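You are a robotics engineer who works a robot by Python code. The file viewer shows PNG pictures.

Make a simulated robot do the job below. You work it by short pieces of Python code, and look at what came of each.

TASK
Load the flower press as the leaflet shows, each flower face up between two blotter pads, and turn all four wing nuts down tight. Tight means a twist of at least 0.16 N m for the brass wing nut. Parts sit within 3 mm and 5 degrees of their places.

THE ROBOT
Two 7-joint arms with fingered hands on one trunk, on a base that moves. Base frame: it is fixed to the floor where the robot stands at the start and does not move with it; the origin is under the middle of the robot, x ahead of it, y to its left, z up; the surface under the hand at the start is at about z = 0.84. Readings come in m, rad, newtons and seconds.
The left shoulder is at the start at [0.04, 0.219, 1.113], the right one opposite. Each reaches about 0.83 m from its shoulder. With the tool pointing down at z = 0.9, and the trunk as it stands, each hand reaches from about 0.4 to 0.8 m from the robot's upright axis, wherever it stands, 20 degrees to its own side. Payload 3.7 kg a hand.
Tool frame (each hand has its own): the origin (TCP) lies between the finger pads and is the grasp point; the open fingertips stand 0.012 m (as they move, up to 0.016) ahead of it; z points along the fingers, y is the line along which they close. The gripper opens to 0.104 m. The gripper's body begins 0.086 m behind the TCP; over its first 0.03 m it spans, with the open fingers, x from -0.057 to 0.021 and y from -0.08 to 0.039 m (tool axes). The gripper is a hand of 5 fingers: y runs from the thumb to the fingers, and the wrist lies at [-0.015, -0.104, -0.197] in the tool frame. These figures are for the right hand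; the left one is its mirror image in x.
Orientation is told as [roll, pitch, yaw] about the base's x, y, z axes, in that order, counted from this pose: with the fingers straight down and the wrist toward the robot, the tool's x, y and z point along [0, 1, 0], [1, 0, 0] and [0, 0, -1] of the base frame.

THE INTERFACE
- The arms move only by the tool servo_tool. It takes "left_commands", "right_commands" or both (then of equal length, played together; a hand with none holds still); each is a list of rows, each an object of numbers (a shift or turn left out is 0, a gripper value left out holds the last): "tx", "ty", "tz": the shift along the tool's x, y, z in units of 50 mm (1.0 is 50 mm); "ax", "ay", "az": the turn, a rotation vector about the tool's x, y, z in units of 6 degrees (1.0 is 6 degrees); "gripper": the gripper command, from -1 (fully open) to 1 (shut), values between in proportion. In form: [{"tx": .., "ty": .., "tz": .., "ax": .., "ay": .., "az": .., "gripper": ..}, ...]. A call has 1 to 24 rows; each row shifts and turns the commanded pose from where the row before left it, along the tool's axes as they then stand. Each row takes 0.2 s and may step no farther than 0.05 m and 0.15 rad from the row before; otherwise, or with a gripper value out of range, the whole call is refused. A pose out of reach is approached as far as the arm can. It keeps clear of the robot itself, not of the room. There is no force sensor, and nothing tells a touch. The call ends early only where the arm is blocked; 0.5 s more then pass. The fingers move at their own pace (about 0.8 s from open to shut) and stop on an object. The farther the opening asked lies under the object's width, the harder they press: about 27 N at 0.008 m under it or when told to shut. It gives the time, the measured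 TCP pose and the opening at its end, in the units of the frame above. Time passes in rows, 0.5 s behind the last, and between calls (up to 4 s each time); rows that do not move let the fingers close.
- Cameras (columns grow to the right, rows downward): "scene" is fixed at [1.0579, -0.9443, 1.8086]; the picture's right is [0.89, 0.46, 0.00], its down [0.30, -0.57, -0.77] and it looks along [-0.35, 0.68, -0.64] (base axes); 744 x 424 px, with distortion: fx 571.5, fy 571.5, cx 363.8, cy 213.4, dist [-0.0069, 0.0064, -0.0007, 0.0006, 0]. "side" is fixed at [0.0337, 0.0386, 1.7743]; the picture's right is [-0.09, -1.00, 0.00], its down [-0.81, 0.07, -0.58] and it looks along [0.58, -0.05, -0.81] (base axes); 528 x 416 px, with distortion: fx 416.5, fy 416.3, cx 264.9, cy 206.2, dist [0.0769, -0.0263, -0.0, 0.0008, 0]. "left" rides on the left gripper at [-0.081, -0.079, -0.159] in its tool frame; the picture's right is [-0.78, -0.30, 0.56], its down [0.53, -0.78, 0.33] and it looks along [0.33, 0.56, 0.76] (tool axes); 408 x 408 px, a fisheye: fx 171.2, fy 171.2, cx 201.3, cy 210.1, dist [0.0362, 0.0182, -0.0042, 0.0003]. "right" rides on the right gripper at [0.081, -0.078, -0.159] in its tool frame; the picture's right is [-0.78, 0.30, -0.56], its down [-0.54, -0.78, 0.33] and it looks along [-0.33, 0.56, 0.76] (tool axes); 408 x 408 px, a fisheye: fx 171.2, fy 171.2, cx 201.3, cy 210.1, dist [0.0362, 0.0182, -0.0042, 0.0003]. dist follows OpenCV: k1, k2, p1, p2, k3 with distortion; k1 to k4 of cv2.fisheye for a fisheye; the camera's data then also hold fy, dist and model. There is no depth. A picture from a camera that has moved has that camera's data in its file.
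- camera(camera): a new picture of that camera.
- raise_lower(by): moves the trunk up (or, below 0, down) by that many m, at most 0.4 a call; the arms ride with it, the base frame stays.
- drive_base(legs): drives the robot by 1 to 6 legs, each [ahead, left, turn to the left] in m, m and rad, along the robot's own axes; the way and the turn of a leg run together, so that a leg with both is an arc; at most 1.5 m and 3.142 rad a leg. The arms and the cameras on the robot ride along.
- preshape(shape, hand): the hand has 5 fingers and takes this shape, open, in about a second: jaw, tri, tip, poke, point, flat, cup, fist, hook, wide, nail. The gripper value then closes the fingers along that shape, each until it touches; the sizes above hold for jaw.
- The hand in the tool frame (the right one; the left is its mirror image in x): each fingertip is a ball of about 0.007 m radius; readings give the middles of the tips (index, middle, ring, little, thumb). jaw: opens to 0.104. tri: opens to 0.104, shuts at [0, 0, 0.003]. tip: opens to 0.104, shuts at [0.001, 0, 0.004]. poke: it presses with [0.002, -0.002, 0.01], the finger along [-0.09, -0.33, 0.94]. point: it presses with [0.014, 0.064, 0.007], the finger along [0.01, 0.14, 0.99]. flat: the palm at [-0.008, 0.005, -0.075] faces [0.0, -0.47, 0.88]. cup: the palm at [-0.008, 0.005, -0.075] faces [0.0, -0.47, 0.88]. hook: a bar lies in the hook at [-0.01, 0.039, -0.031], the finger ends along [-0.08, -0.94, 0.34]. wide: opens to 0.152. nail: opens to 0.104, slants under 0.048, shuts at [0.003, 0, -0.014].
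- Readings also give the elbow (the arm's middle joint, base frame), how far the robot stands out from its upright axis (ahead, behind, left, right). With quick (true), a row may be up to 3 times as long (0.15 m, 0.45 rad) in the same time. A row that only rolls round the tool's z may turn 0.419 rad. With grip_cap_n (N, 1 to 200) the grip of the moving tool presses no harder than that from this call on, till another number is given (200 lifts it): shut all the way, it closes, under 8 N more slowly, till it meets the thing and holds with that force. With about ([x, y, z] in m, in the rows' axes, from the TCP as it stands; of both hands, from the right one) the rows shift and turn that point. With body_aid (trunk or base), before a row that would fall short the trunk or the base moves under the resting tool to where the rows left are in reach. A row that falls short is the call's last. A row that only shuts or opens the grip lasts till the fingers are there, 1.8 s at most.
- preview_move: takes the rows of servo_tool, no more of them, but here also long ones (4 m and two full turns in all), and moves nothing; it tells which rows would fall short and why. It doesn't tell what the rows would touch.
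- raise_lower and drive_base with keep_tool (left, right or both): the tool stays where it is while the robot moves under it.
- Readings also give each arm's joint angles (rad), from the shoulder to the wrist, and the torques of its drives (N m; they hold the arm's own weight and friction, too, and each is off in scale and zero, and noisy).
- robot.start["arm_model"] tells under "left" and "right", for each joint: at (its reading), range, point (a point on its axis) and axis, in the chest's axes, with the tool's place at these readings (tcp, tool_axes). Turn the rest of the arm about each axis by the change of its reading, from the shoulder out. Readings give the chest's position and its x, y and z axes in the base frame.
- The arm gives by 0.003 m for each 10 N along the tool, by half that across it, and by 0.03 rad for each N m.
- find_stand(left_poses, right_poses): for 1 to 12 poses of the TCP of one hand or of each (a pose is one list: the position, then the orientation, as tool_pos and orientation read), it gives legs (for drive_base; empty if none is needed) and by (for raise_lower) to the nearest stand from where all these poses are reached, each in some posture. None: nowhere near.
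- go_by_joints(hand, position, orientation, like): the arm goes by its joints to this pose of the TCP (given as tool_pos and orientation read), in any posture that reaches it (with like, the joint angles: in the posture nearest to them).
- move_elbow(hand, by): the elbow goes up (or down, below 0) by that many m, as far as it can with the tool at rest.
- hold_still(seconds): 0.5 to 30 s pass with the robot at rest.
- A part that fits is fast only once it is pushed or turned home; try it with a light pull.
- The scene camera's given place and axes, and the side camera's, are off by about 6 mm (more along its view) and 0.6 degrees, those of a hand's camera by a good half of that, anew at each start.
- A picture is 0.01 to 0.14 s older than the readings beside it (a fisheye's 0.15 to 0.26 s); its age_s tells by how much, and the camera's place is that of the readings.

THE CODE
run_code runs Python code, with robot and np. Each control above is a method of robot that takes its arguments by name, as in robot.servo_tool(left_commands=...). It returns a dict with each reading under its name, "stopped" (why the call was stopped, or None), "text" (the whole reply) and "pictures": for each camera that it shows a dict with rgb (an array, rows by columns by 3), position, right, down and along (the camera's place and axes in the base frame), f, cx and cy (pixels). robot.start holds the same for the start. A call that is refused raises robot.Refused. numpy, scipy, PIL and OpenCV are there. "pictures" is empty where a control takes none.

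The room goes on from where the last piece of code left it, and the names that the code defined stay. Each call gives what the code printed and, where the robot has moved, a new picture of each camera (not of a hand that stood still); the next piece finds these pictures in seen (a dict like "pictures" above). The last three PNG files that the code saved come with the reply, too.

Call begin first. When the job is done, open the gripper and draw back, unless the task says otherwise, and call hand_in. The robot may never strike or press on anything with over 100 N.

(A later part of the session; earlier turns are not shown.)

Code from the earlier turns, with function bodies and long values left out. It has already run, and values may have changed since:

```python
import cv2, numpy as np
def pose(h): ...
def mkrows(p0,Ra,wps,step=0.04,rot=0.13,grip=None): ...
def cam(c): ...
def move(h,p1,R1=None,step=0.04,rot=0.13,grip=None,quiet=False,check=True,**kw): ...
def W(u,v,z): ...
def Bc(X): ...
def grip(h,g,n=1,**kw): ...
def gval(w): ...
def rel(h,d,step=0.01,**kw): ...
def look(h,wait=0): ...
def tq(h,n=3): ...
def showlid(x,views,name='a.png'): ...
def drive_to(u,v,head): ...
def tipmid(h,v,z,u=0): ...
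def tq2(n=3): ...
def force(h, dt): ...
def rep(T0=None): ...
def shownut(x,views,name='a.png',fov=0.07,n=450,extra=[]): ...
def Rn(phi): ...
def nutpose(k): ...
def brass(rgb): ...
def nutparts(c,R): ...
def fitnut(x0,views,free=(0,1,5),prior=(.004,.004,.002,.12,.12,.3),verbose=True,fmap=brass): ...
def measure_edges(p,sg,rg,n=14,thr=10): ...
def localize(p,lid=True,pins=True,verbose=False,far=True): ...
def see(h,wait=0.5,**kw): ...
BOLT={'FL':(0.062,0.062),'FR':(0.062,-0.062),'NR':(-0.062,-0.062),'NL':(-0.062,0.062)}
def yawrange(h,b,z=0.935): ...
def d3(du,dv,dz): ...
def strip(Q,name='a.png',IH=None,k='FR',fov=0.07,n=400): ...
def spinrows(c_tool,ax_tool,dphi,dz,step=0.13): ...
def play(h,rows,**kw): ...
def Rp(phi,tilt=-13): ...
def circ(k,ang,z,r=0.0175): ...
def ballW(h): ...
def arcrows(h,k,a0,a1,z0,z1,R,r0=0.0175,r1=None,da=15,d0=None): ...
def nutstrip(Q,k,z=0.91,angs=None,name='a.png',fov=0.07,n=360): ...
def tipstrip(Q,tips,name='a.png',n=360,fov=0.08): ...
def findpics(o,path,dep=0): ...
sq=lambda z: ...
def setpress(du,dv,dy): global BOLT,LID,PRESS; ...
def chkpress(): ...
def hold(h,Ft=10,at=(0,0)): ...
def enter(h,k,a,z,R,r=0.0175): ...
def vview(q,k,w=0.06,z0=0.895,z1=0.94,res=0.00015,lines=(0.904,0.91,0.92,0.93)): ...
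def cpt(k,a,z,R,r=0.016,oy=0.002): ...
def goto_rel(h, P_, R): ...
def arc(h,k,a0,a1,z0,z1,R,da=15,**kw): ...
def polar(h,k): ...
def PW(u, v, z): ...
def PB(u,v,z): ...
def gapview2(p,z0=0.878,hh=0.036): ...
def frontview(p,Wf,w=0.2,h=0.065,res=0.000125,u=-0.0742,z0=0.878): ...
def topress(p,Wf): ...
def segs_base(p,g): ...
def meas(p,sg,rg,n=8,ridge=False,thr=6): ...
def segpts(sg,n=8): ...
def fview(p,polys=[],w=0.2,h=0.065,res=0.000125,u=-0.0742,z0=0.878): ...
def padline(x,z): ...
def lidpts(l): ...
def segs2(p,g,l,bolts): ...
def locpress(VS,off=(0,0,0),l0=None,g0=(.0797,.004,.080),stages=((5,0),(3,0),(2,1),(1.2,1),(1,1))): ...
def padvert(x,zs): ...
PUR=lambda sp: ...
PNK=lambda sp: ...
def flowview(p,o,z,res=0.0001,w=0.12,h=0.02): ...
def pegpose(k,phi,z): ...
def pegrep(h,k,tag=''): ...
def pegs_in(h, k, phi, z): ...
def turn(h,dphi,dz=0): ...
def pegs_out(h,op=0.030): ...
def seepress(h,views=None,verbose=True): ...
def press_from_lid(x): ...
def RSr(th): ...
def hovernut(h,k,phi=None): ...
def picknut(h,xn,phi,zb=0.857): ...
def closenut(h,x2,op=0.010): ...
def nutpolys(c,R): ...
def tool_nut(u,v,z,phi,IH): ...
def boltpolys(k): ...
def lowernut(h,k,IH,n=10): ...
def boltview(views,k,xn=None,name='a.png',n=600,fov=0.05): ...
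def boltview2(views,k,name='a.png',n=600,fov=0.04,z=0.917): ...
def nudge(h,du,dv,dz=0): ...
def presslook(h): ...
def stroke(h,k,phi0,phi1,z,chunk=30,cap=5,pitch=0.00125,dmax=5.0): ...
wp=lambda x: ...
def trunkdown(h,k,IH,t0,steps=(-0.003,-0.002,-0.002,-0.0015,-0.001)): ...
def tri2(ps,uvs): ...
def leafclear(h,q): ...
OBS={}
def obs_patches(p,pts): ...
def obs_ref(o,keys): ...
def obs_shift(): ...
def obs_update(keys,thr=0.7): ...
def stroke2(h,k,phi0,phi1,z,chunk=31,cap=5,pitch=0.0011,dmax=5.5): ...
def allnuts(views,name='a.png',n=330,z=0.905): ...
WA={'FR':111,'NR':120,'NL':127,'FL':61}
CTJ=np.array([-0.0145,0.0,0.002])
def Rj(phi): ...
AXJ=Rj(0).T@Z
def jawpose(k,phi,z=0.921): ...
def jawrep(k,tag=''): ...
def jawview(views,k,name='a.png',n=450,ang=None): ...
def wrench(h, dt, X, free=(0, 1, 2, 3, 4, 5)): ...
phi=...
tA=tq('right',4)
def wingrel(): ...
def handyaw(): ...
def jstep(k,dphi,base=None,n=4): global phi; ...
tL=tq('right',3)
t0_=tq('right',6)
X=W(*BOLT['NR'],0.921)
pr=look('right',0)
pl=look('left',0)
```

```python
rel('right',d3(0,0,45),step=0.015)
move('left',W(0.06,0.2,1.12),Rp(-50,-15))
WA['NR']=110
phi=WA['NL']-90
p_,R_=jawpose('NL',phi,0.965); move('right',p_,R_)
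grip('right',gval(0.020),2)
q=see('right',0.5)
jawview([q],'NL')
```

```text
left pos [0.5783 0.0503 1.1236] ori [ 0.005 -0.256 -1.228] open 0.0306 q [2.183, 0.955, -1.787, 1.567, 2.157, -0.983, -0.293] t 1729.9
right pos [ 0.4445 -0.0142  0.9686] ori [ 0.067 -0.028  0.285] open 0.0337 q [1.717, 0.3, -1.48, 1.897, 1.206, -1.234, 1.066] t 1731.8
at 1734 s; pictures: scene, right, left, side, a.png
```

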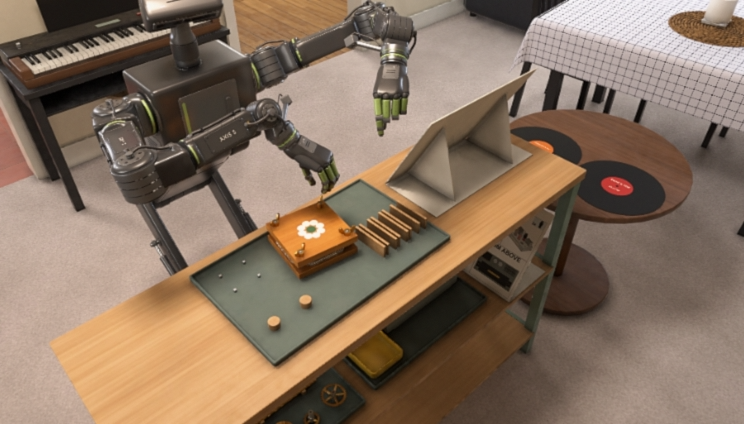

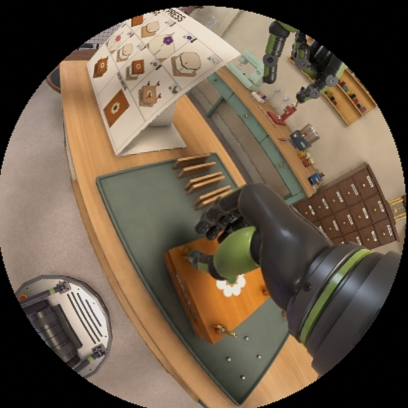

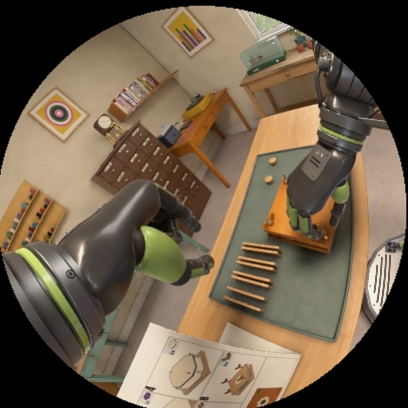

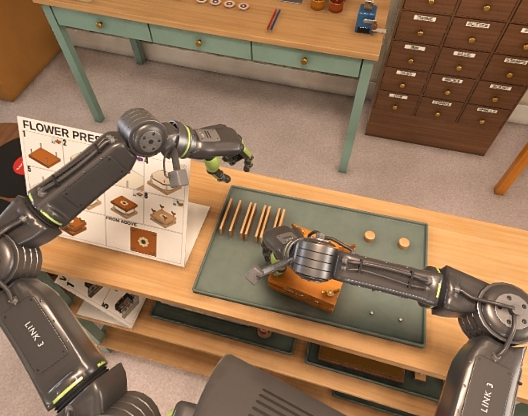

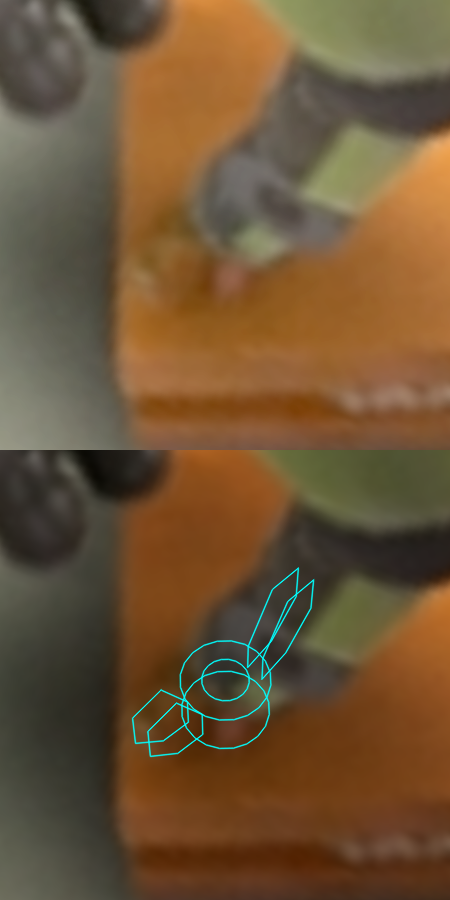

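```python
def scn():
    g=np.mean([cv2.cvtColor(cam('scene')['rgb'],cv2.COLOR_RGB2GRAY).astype(np.float32) for i in range(1)],0); return cv2.resize(g[170:300,240:380],None,fx=4,fy=4,interpolation=cv2.INTER_CUBIC)
SP=[(300-240,266-170),(349-240,243-170)]
def sref(): OBS['s']=scn()
def sshift():
    a=OBS['s']; b=scn(); out=[]
    for x,y in SP:
        x*=4;y*=4; T=a[y-48:y+48,x-48:x+48]; r=cv2.matchTemplate(b[y-72:y+72,x-72:x+72],T,cv2.TM_CCOEFF_NORMED); j,i=np.unravel_index(r.argmax(),r.shape)
        sub=lambda m,c,n:0 if c in(0,n-1) else 0.5*(m[c-1]-m[c+1])/(m[c-1]-2*m[c]+m[c+1])
        out+= [(i+sub(r[j],i,r.shape[1])-24)*0.6,(j+sub(r[:,i],j,r.shape[0])-24)*0.8]
    return np.array(out)
sref(); print(sshift().round(2))
p_,R_=jawpose('NL',phi,0.940); move('right',p_,R_,step=0.012); q=see('right',0.5); jawrep('NL')
p_,R_=jawpose('NL',phi,0.921); move('right',p_,R_,step=0.007); q=see('right',0.5); jawrep('NL')
print((Bc(pose('right')[0]+pose('right')[1]@CTJ)*1000).round(1),np.array(BOLT['NL'])*1000,sshift().round(1))
tA=tq('right',5); print(tA)
jawview([q,look('left',0)],'NL')
```

```text
[-0.   -0.01 -0.02 -0.  ]
right pos [ 0.4442 -0.0147  0.9454] ori [ 0.076 -0.022  0.293] open 0.0201 q [1.67, 0.307, -1.506, 1.911, 1.157, -1.204, 1.077] t 1734.6
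 I(6.6,16.8) M(-11.2,17.1) R(-27.3,17.8) T(-0.2,-18.6) z [942.  940.8 943.4 941. ]
right pos [ 0.446  -0.0151  0.9232] ori [ 0.066 -0.014  0.295] open 0.0201 q [1.635, 0.298, -1.536, 1.909, 1.107, -1.194, 1.087] t 1736.1
 I(6.6,16.8) M(-11.2,17.1) R(-27.3,17.8) T(-0.2,-18.6) z [919.7 918.6 921.5 919. ]
[-33.6  81.  919.9] [-33.9087  80.7635] [ 0.1  0.  -0.   0. ]
[14.148 -0.09   7.67   0.134 -0.528  0.434  0.096]
at 1739 s; pictures: scene, right, side, a.png
```

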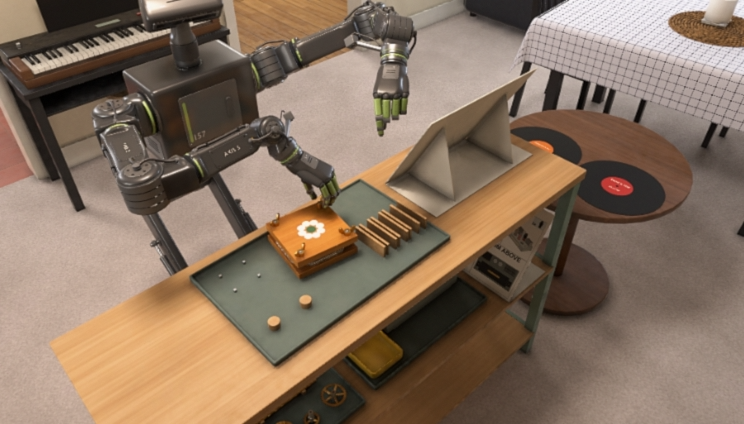

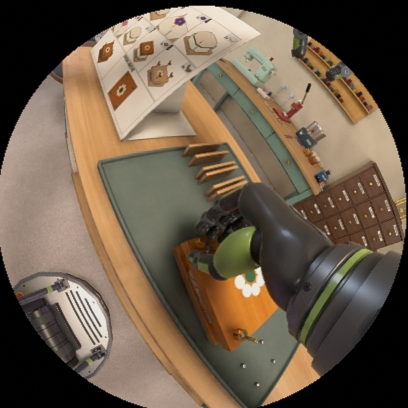

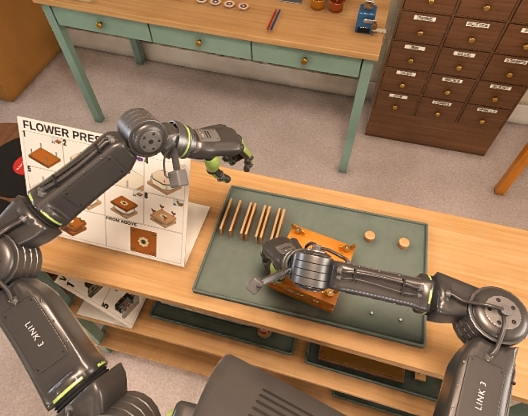

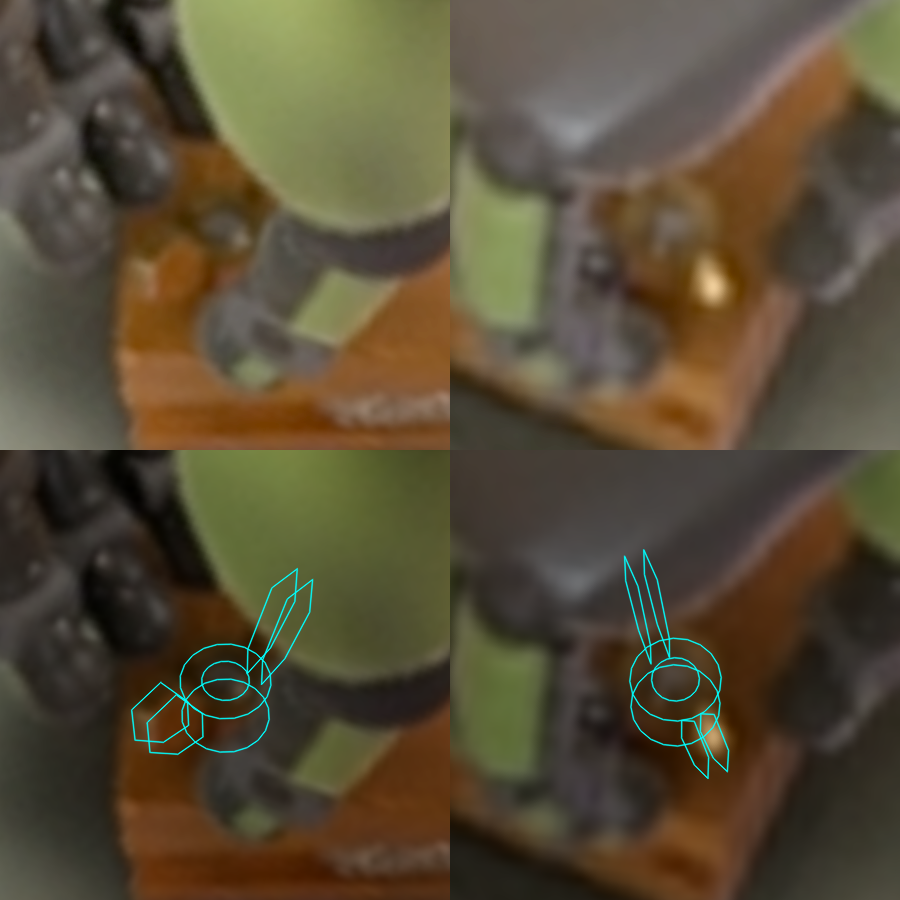

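```python
play('right',spinrows(CTJ,AXJ,-20,0.001)); phi-=20
q=see('right',0.5); c=Bc(pose('right')[0]+pose('right')[1]@CTJ)*1000; print(c.round(1))
e=np.r_[np.array(BOLT['NL'])*1000,921]-c
if np.abs(e).max()>1.0: nudge('right',*e); q=see('right',0.5); print((Bc(pose('right')[0]+pose('right')[1]@CTJ)*1000).round(1))
tA=tq('right',5); jawrep('NL')
def jclose(k,w,base,n=3):
    grip('right',gval(w),2,grip_cap_n=20); t=tq('right',n); jawrep(k,'w %.3f'%w); a,l=wingrel()
    wv,s=wrench('right',t-base,W(*BOLT[k],0.921),free=(0,1,2,5))
    print('wing %.1f lever %.0f t7 %.2f slip %s wrench %s'%(handyaw()+90+a,l,t[6],sshift().round(1),wv.round(2))); return t
for w in (0.011,0.005,0.001):
    jclose('NL',w,tA)
    if np.abs(sshift()).max()>2: break
jawview([look('right',0),look('left',0)],'NL',ang=handyaw()+90+wingrel()[0])
```

```text
[-35.1  83.1 923.5]
[-33.3  80.7 920.9]
 I(6.6,16.8) M(-11.2,17.1) R(-27.3,17.8) T(-0.2,-18.6) z [919.9 918.9 921.8 919. ]
w 0.011 I(4.7,10.7) M(-10.6,12.9) R(-27.9,15.1) T(0.0,-12.0) z [921.3 920.5 920.7 920.7]
wing 125.3 lever 35 t7 0.16 slip [ 0.  -0.   0.1  0. ] wrench [ 0.84  0.01 -1.19 -0.11]
w 0.005 I(5.3,4.2) M(-10.6,12.9) R(-26.8,16.6) T(-0.5,-9.8) z [921.8 919.9 921.8 921.4]
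wing 125.3 lever 33 t7 0.31 slip [-0.  -0.   0.1  0. ] wrench [ 2.07  1.3  -2.39 -0.26]
w 0.001 I(4.8,3.2) M(-11.7,12.9) R(-27.6,15.9) T(0.0,-8.3) z [923.  919.9 921.9 921.1]
wing 121.0 lever 33 t7 0.33 slip [-0.1 -0.   0.1  0.1] wrench [ 1.96  1.49 -2.69 -0.27]
at 1752 s; pictures: scene, right, side, a.png
```

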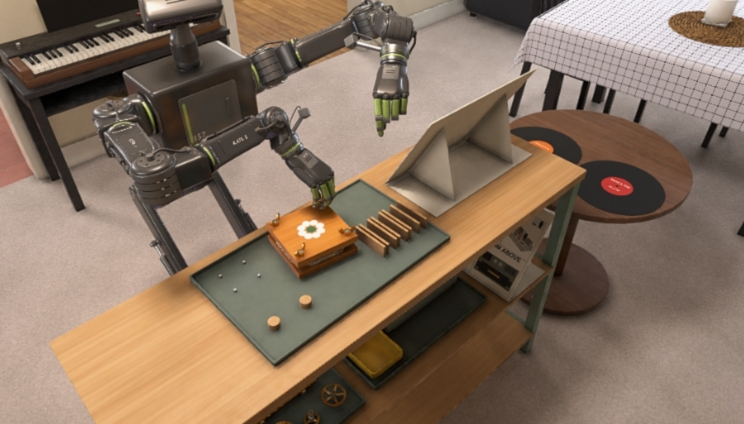

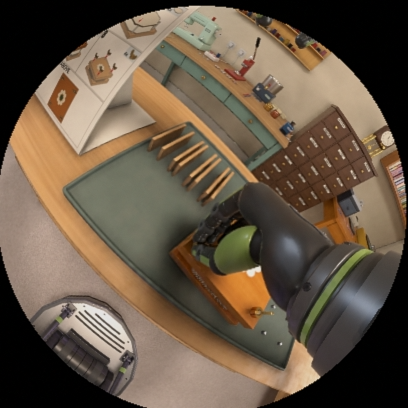

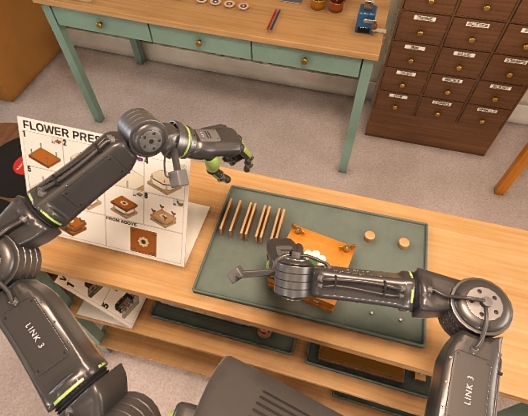

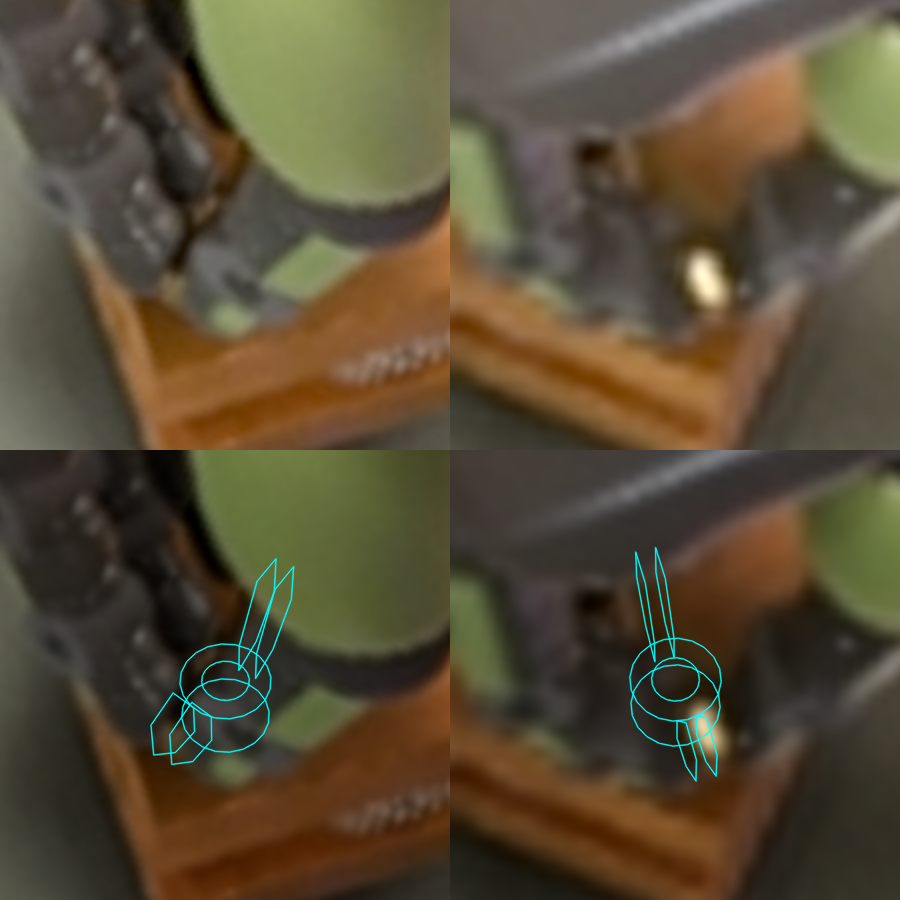

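```python
def jstep(k,dphi,base,n=3):
    global phi
    play('right',spinrows(CTJ,AXJ,dphi,0)); phi+=dphi
    t=tq('right',n); jawrep(k,'phi %.0f'%phi); a,l=wingrel()
    w,s=wrench('right',t-base,W(*BOLT[k],0.921),free=(0,1,2,5)); sl=sshift()
    print('wing %.1f lever %.0f t7 %.2f slip %s wrench %s'%(handyaw()+90+a,l,t[6],sl.round(1),w.round(2))); return t,w,sl
for i in range(4):
    tL,w,sl=jstep('NL',-3,tA)
    if w[3]<-0.40 or np.abs(sl).max()>2 or wingrel()[1]>37: break
jawview([look('right',0),look('left',0)],'NL',ang=handyaw()+90+wingrel()[0])
```

```text
phi 14 I(4.8,3.2) M(-10.3,11.5) R(-27.6,15.9) T(-1.1,-10.1) z [923.5 920.  922.3 921.4]
wing 121.8 lever 33 t7 0.31 slip [-0.1  0.1  0.2  0.3] wrench [ 3.41  0.5  -2.86 -0.31]
phi 11 I(4.8,3.2) M(-10.3,11.5) R(-27.6,15.9) T(-1.1,-10.1) z [923.7 920.2 922.4 921.6]
wing 118.8 lever 33 t7 0.32 slip [-0.2 -0.   0.2  0.5] wrench [ 3.16  0.1  -2.76 -0.33]
phi 8 I(5.7,2.6) M(-10.9,13.2) R(-27.5,15.8) T(0.3,-9.7) z [924.2 922.2 923.9 923.8]
wing 114.5 lever 34 t7 0.27 slip [-0.2  0.1  0.2  0.5] wrench [ 1.86 -2.08 -2.49 -0.33]
phi 5 I(5.5,2.8) M(-10.9,13.2) R(-27.1,16.7) T(-1.3,-9.5) z [923.9 921.9 922.2 922.7]
wing 113.5 lever 33 t7 0.40 slip [-0.2  0.   0.4  0.5] wrench [ 2.49 -0.59 -3.04 -0.46]
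at 1760 s; pictures: scene, right, side, a.png
```

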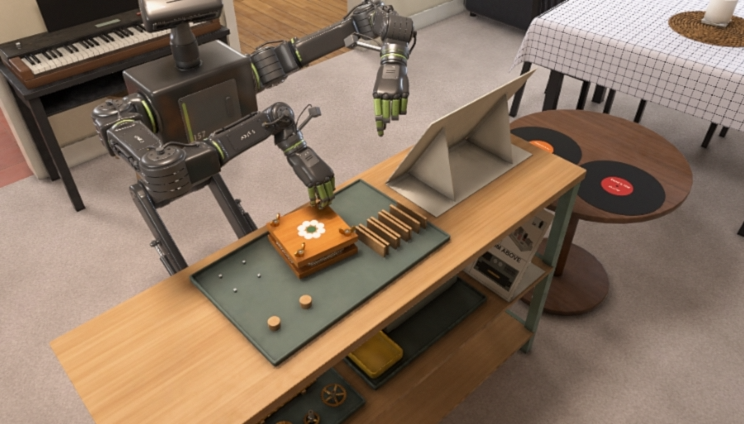

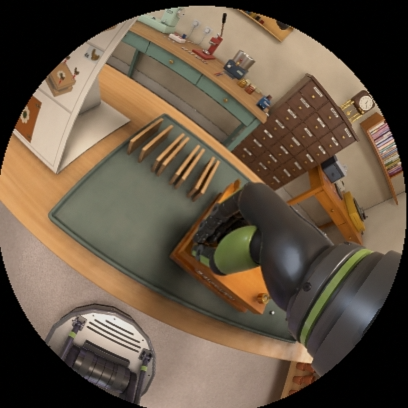

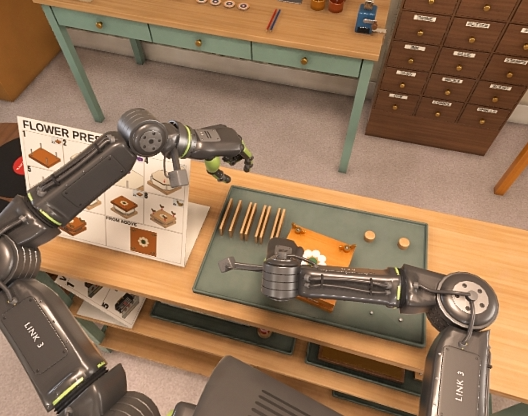

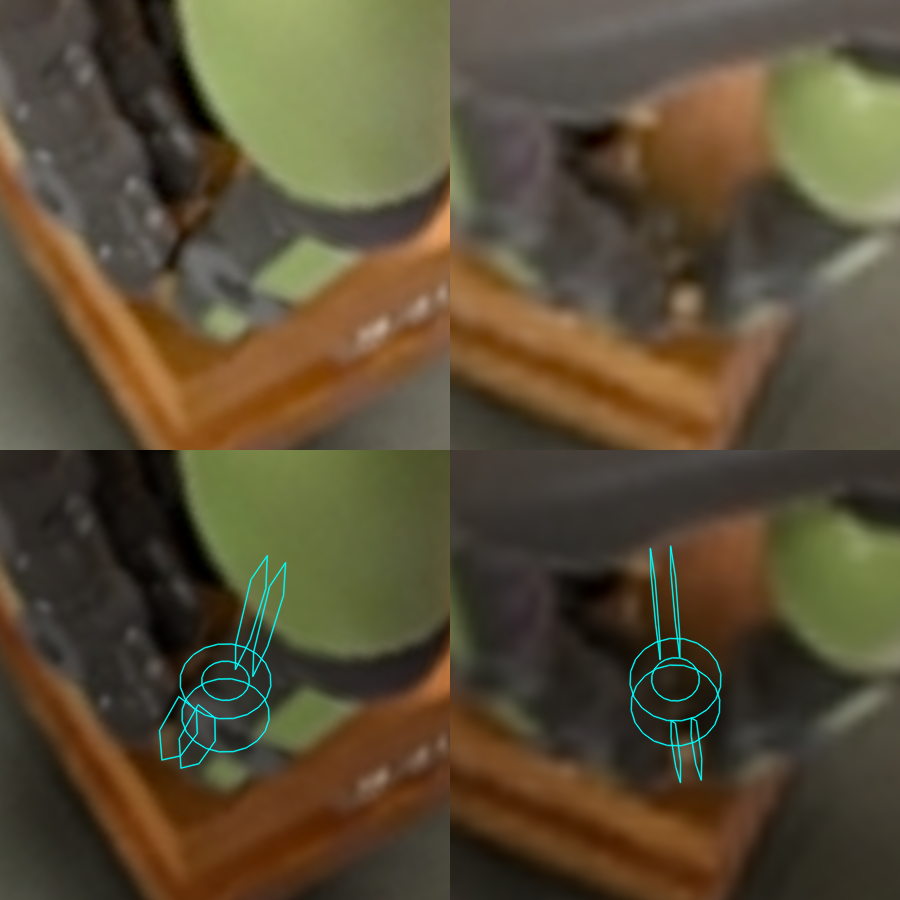

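```python
tL=tq('right',5)
grip('right',gval(0.030),2); t0_=tq('right',6); jawrep('NL','open')
X=W(*BOLT['NL'],0.921)
print((tL-t0_).round(2),t0_[6]); print(wrench('right',tL-t0_,X,free=(0,1,2,5))); print(wrench('right',tL-t0_,X)); print(sshift().round(1))
jawview([look('right',0),look('left',0)],'NL',ang=114)
```

```text
open I(5.8,22.3) M(-11.6,21.5) R(-28.1,21.5) T(-0.3,-24.7) z [920.6 919.7 922.1 919.3]
[-0.65  1.14 -0.95 -1.1  -0.05 -0.32  0.32] 0.09999999999999999
(array([ 2.1508,  0.0668, -2.7102, -0.4297]), array([0.5169, 0.3768, 0.5978, 0.0681]))
(array([ 2.5733, -0.2843, -2.4419,  0.0713,  0.1661, -0.3612]), array([0.8205, 1.2031, 0.6824, 0.2506, 0.212 , 0.1426]))
[-0.2 -0.   0.3  0.7]
at 1767 s; pictures: scene, right, side, a.png
```

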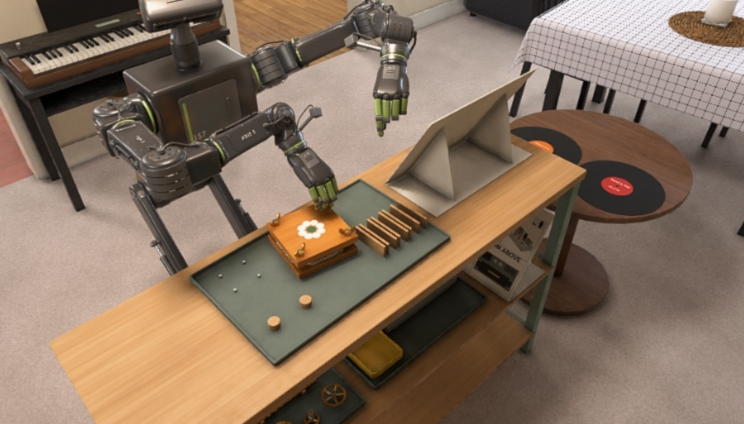

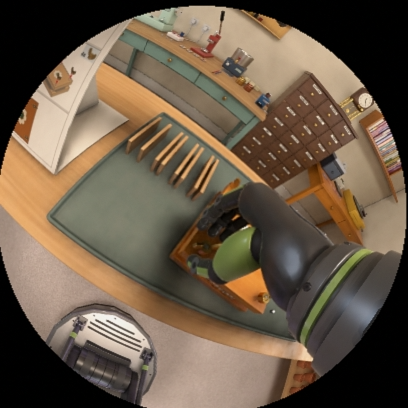

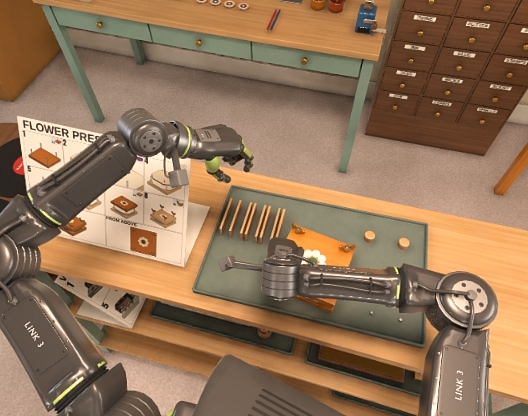

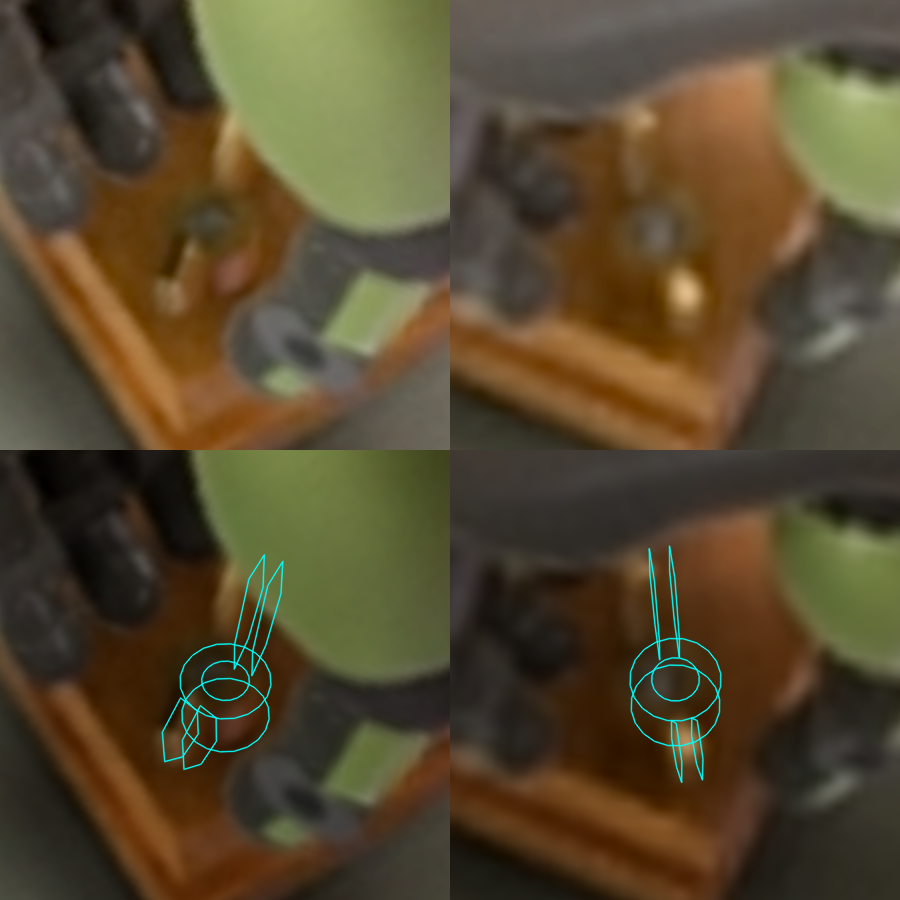

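```python
rel('right',d3(0,0,45),step=0.015)
WA['NL']=121
phi=WA['FR']-90-10
p_,R_=jawpose('FR',phi,0.975); move('right',p_,R_)
grip('right',gval(0.020),2)
x,q=seepress('right')
xl,ql=seepress('left')
allnuts([q,ql])
```

```text
right pos [ 0.5016 -0.1823  0.9795] ori [ 0.068 -0.013 -0.167] open 0.0319 q [1.726, 0.536, -1.48, 1.745, 1.187, -1.326, 1.094] t 1769.7
press seen [19.9  9.3] -8.7 known [18.9 10.7 -8. ]
press seen [21.   4.3] -8.1 known [18.9 10.7 -8. ]
at 1772 s; pictures: scene, right, side, a.png
```

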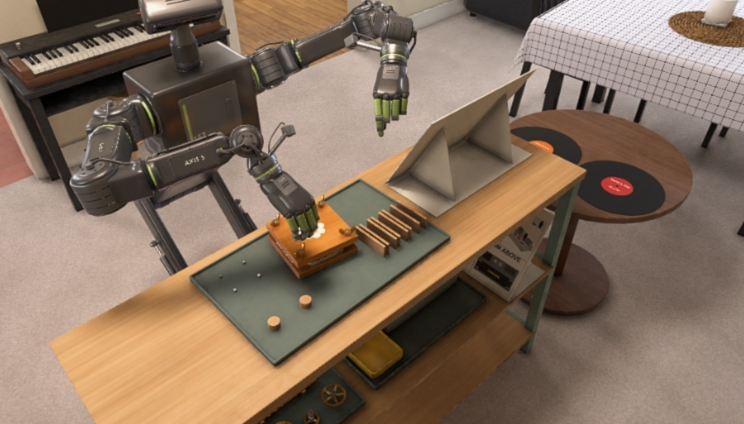

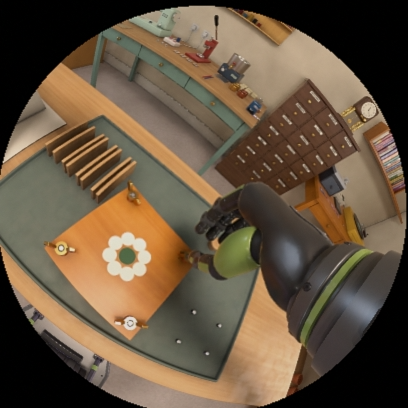

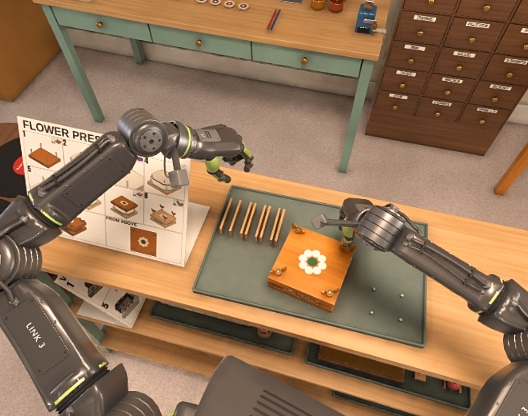

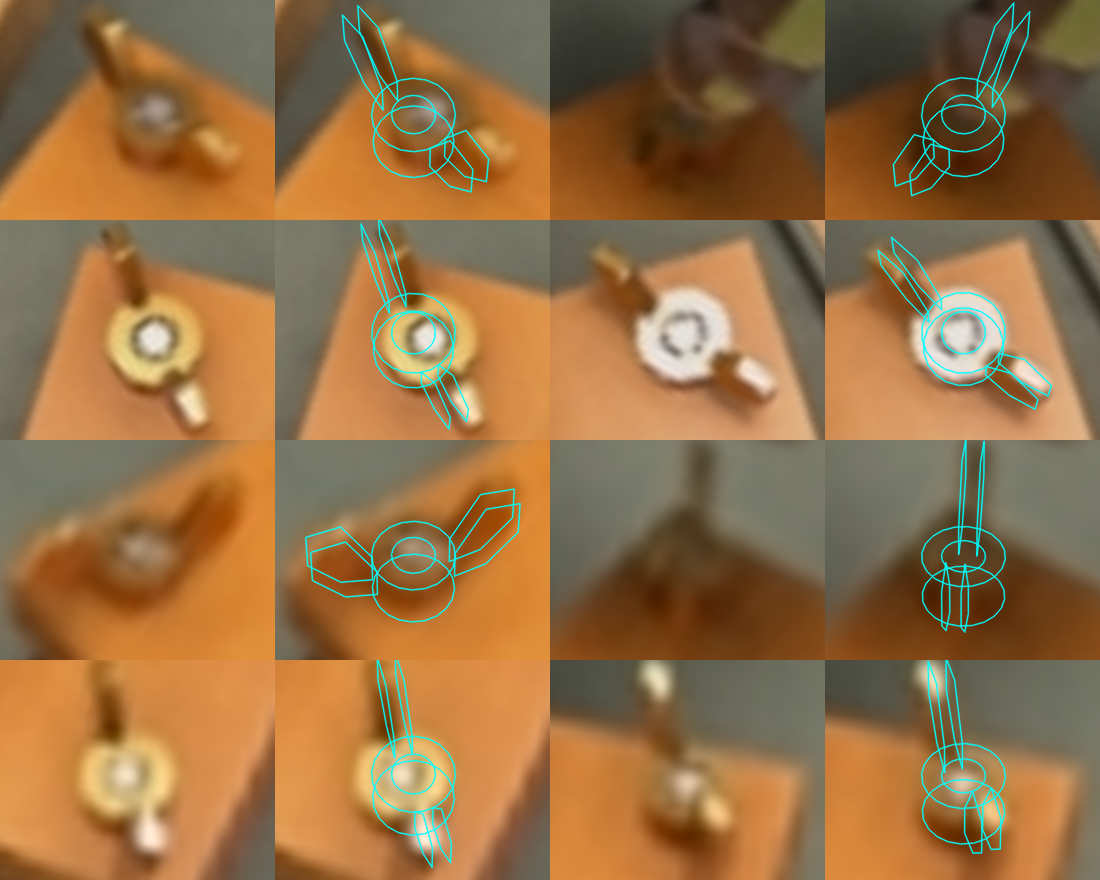

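```python
setpress(20.0,9.5,-8.7); WA.update(NL=123,NR=112,FR=110,FL=61)
SP=[(277-240,236-170),(349-240,243-170)]
def jenter(k,rel_=18):
    global phi,tA
    phi=WA[k]-90-rel_
    p_,R_=jawpose(k,phi,0.942); move('right',p_,R_,step=0.012,quiet=True); q=see('right',0.5)
    p_,R_=jawpose(k,phi,0.921); move('right',p_,R_,step=0.007,quiet=True); q=see('right',0.5)
    c=Bc(pose('right')[0]+pose('right')[1]@CTJ)*1000; e=np.r_[np.array(BOLT[k])*1000,921]-c; print('err',e.round(1))
    if np.abs(e).max()>1.0:
        nudge('right',*e); q=see('right',0.5); c=Bc(pose('right')[0]+pose('right')[1]@CTJ)*1000; print('err',(np.r_[np.array(BOLT[k])*1000,921]-c).round(1))
    jawrep(k); tA=tq('right',5); sref(); return q
q=jenter('FR')
jawview([q,look('left',0)],'FR')
```

```text
err [-0.4  1.1 -0.4]
err [ 0.1  0.3 -0.3]
 I(5.9,16.8) M(-11.2,17.3) R(-27.9,17.8) T(-0.5,-17.9) z [921.1 919.8 922.6 921.5]
at 1778 s; pictures: scene, right, side, a.png
```

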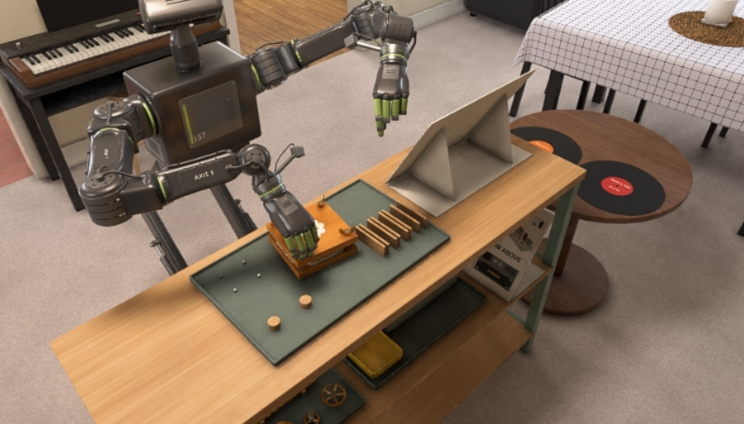

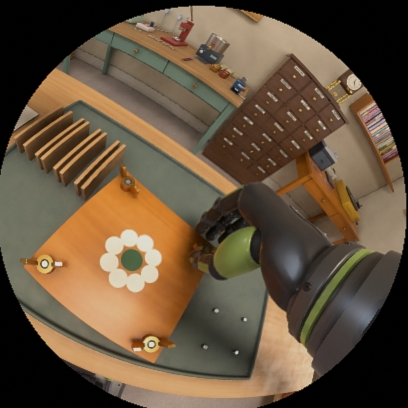

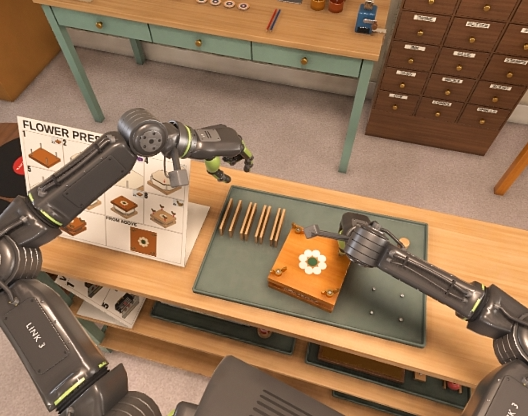

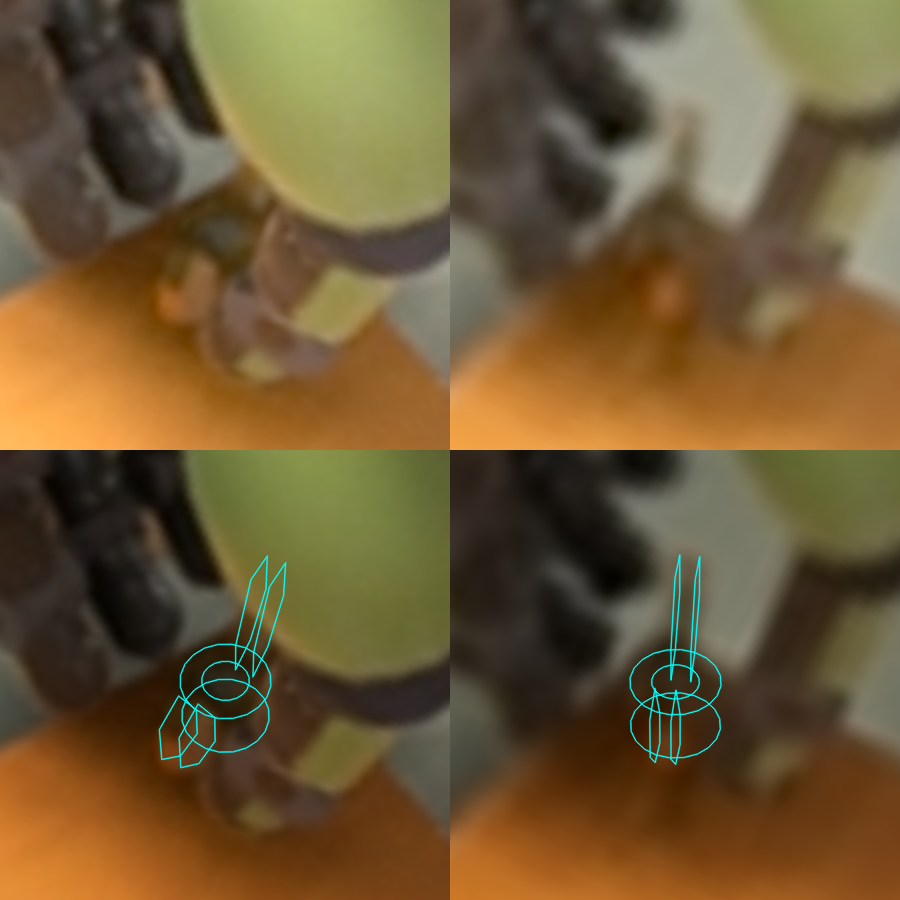

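```python
SP=[(322-240,203-170),(349-240,243-170)]; sref()
for w in (0.011,0.005,0.001):
    jclose('FR',w,tA)
    if np.abs(sshift()).max()>2: break
else:
    for i in range(5):
        tL,w,sl=jstep('FR',-3,tA)
        if w[3]<-0.38 or np.abs(sl).max()>2 or wingrel()[1]>37: break
jawview([look('right',0),look('left',0)],'FR',ang=handyaw()+90+wingrel()[0])
```

```text
w 0.011 I(5.9,10.3) M(-11.2,12.2) R(-28.0,13.7) T(0.2,-12.9) z [922.3 921.7 923.3 920.9]
wing 109.2 lever 35 t7 0.15 slip [ 0. -0.  0.  0.] wrench [-0.09 -0.02 -0.27 -0.06]
w 0.005 I(6.3,4.7) M(-11.6,11.6) R(-27.8,14.6) T(-0.5,-11.0) z [926.5 921.9 924.7 923.9]
wing 108.1 lever 33 t7 0.26 slip [ 0.  -0.   0.1  0.1] wrench [ 2.32  0.57 -1.85 -0.19]
w 0.001 I(6.4,2.2) M(-11.1,11.4) R(-26.3,13.1) T(-0.5,-10.0) z [926.2 921.3 924.9 924.4]
wing 104.6 lever 30 t7 0.30 slip [0.  0.  0.2 0.1] wrench [ 2.43  0.51 -2.11 -0.25]
phi -1 I(4.7,2.0) M(-11.1,11.4) R(-26.5,13.8) T(-1.6,-11.3) z [925.7 921.5 924.8 923.7]
wing 106.0 lever 31 t7 0.37 slip [0.1 0.1 0.1 0.2] wrench [ 4.31  0.22 -3.12 -0.35]
phi -4 I(5.7,1.1) M(-11.0,12.2) R(-28.5,15.5) T(-1.6,-11.3) z [926.3 922.6 924.4 924.1]
wing 105.3 lever 34 t7 0.41 slip [0.2 0.1 0.2 0.2] wrench [ 5.63 -0.47 -3.08 -0.43]
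at 1790 s; pictures: scene, right, side, a.png
```

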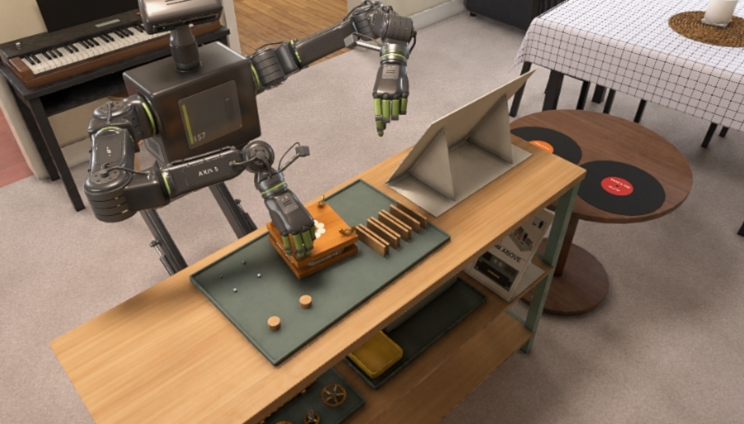

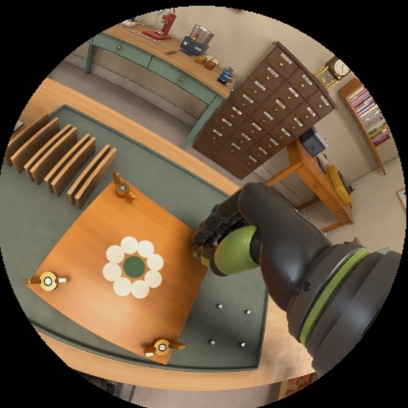

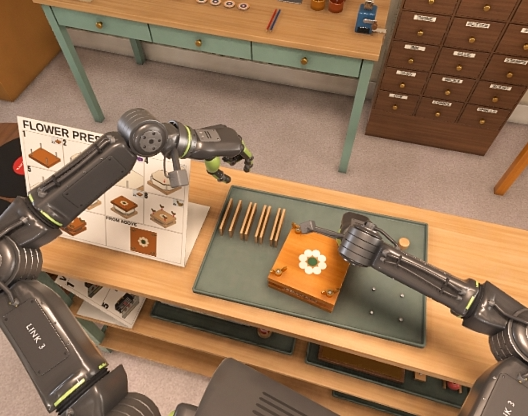

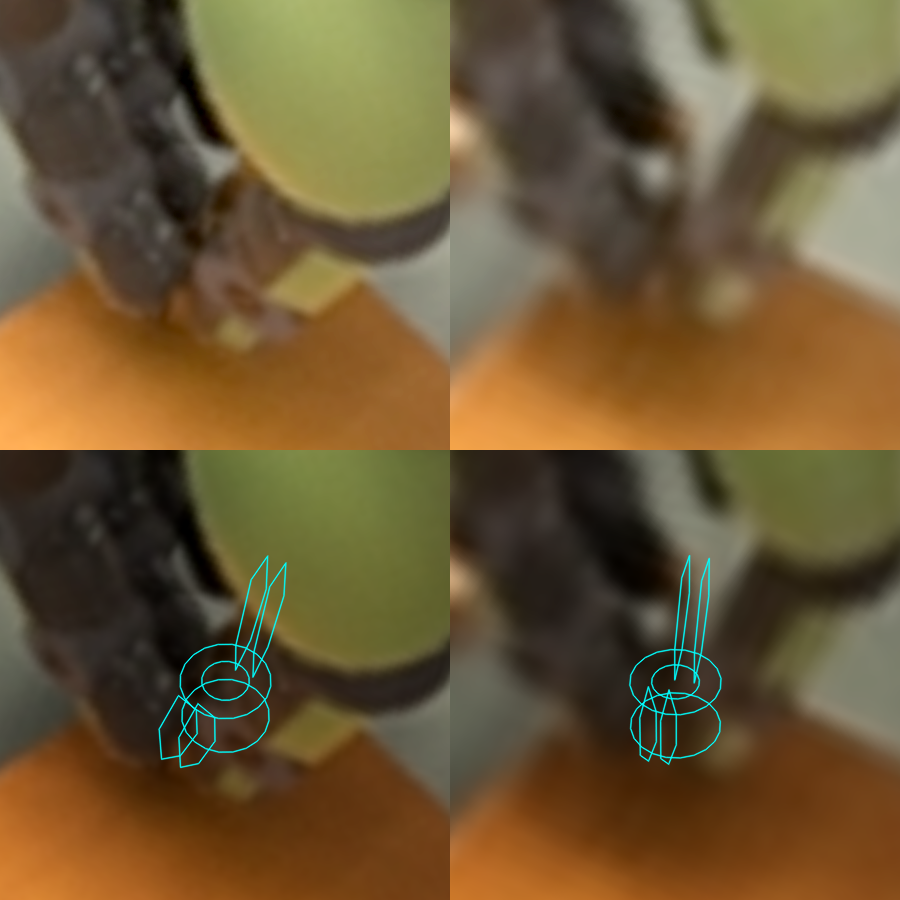

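```python
def jleave(k):
    tL=tq('right',4)
    grip('right',gval(0.030),2); t0_=tq('right',5); jawrep(k,'open')
    X=W(*BOLT[k],0.921); print((tL-t0_).round(2)); print(wrench('right',tL-t0_,X,free=(0,1,2,5))); print(sshift().round(1))
    jawview([look('right',0),look('left',0)],k)
    rel('right',d3(0,0,50),step=0.015)
jleave('FR')
for ph in (-40,-45,-50,-55,-60,-65,-70):
    p_,R_=jawpose('FL',ph,0.921)
    p0,Ra=pose('right'); rows=mkrows(p0,Ra,[(p_+[0,0,0.05],R_),(p_,R_)],0.04,0.13)
    r=robot.preview_move(right_commands=rows); print(ph,r['text'][:260].replace('\n',' | '))
```

```text
open I(6.3,22.6) M(-9.7,22.0) R(-26.3,22.8) T(0.0,-23.5) z [923.3 921.4 924.3 923. ]
[-0.73  1.27 -1.02 -1.77 -0.69 -0.2   0.34]
(array([ 5.1865, -0.2585, -3.2312, -0.4431]), array([0.5469, 0.331 , 0.5295, 0.0684]))
[ 0.3 -0.1  0.2  0.3]
-40 every row is in reach | right fingertips at the last pose, as now bent (base frame): [[0.589, -0.098, 0.92], [0.575, -0.106, 0.919], [0.561, -0.115, 0.921], [0.547, -0.124, 0.932], [0.562, -0.062, 0.92]]
-45 every row is in reach | right fingertips at the last pose, as now bent (base frame): [[0.589, -0.1, 0.92], [0.574, -0.107, 0.919], [0.559, -0.115, 0.922], [0.544, -0.123, 0.932], [0.564, -0.062, 0.92]]
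-50 every row is in reach | right fingertips at the last pose, as now bent (base frame): [[0.587, -0.103, 0.92], [0.572, -0.108, 0.919], [0.557, -0.115, 0.922], [0.541, -0.121, 0.932], [0.567, -0.062, 0.92]]
-55 every row is in reach | right fingertips at the last pose, as now bent (base frame): [[0.586, -0.105, 0.92], [0.571, -0.109, 0.919], [0.554, -0.114, 0.922], [0.538, -0.119, 0.933], [0.569, -0.063, 0.92]]
-60 every row is in reach | right fingertips at the last pose, as now bent (base frame): [[0.585, -0.107, 0.92], [0.569, -0.11, 0.919], [0.552, -0.113, 0.922], [0.536, -0.117, 0.932], [0.571, -0.064, 0.92]]
-65 right hand would fall short: row 9 (row 9: the arm would meet the other arm; short by 0.004 m and 0.035 rad; another posture of the arm reaches the last pose; with body_aid the robot looks for a place from which the rows are in reach) | right fingertips at the l
-70 right hand would fall short: row 9 (row 9: the arm would meet the other arm; short by 0.008 m and 0.087 rad; no clear posture reaches the last pose from here; it does with the base 0.1 m ahead and 0.0 to the left; it does with the tool turned by [0.192, -0.192
at 1797 s; pictures: scene, right, side, a.png
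```

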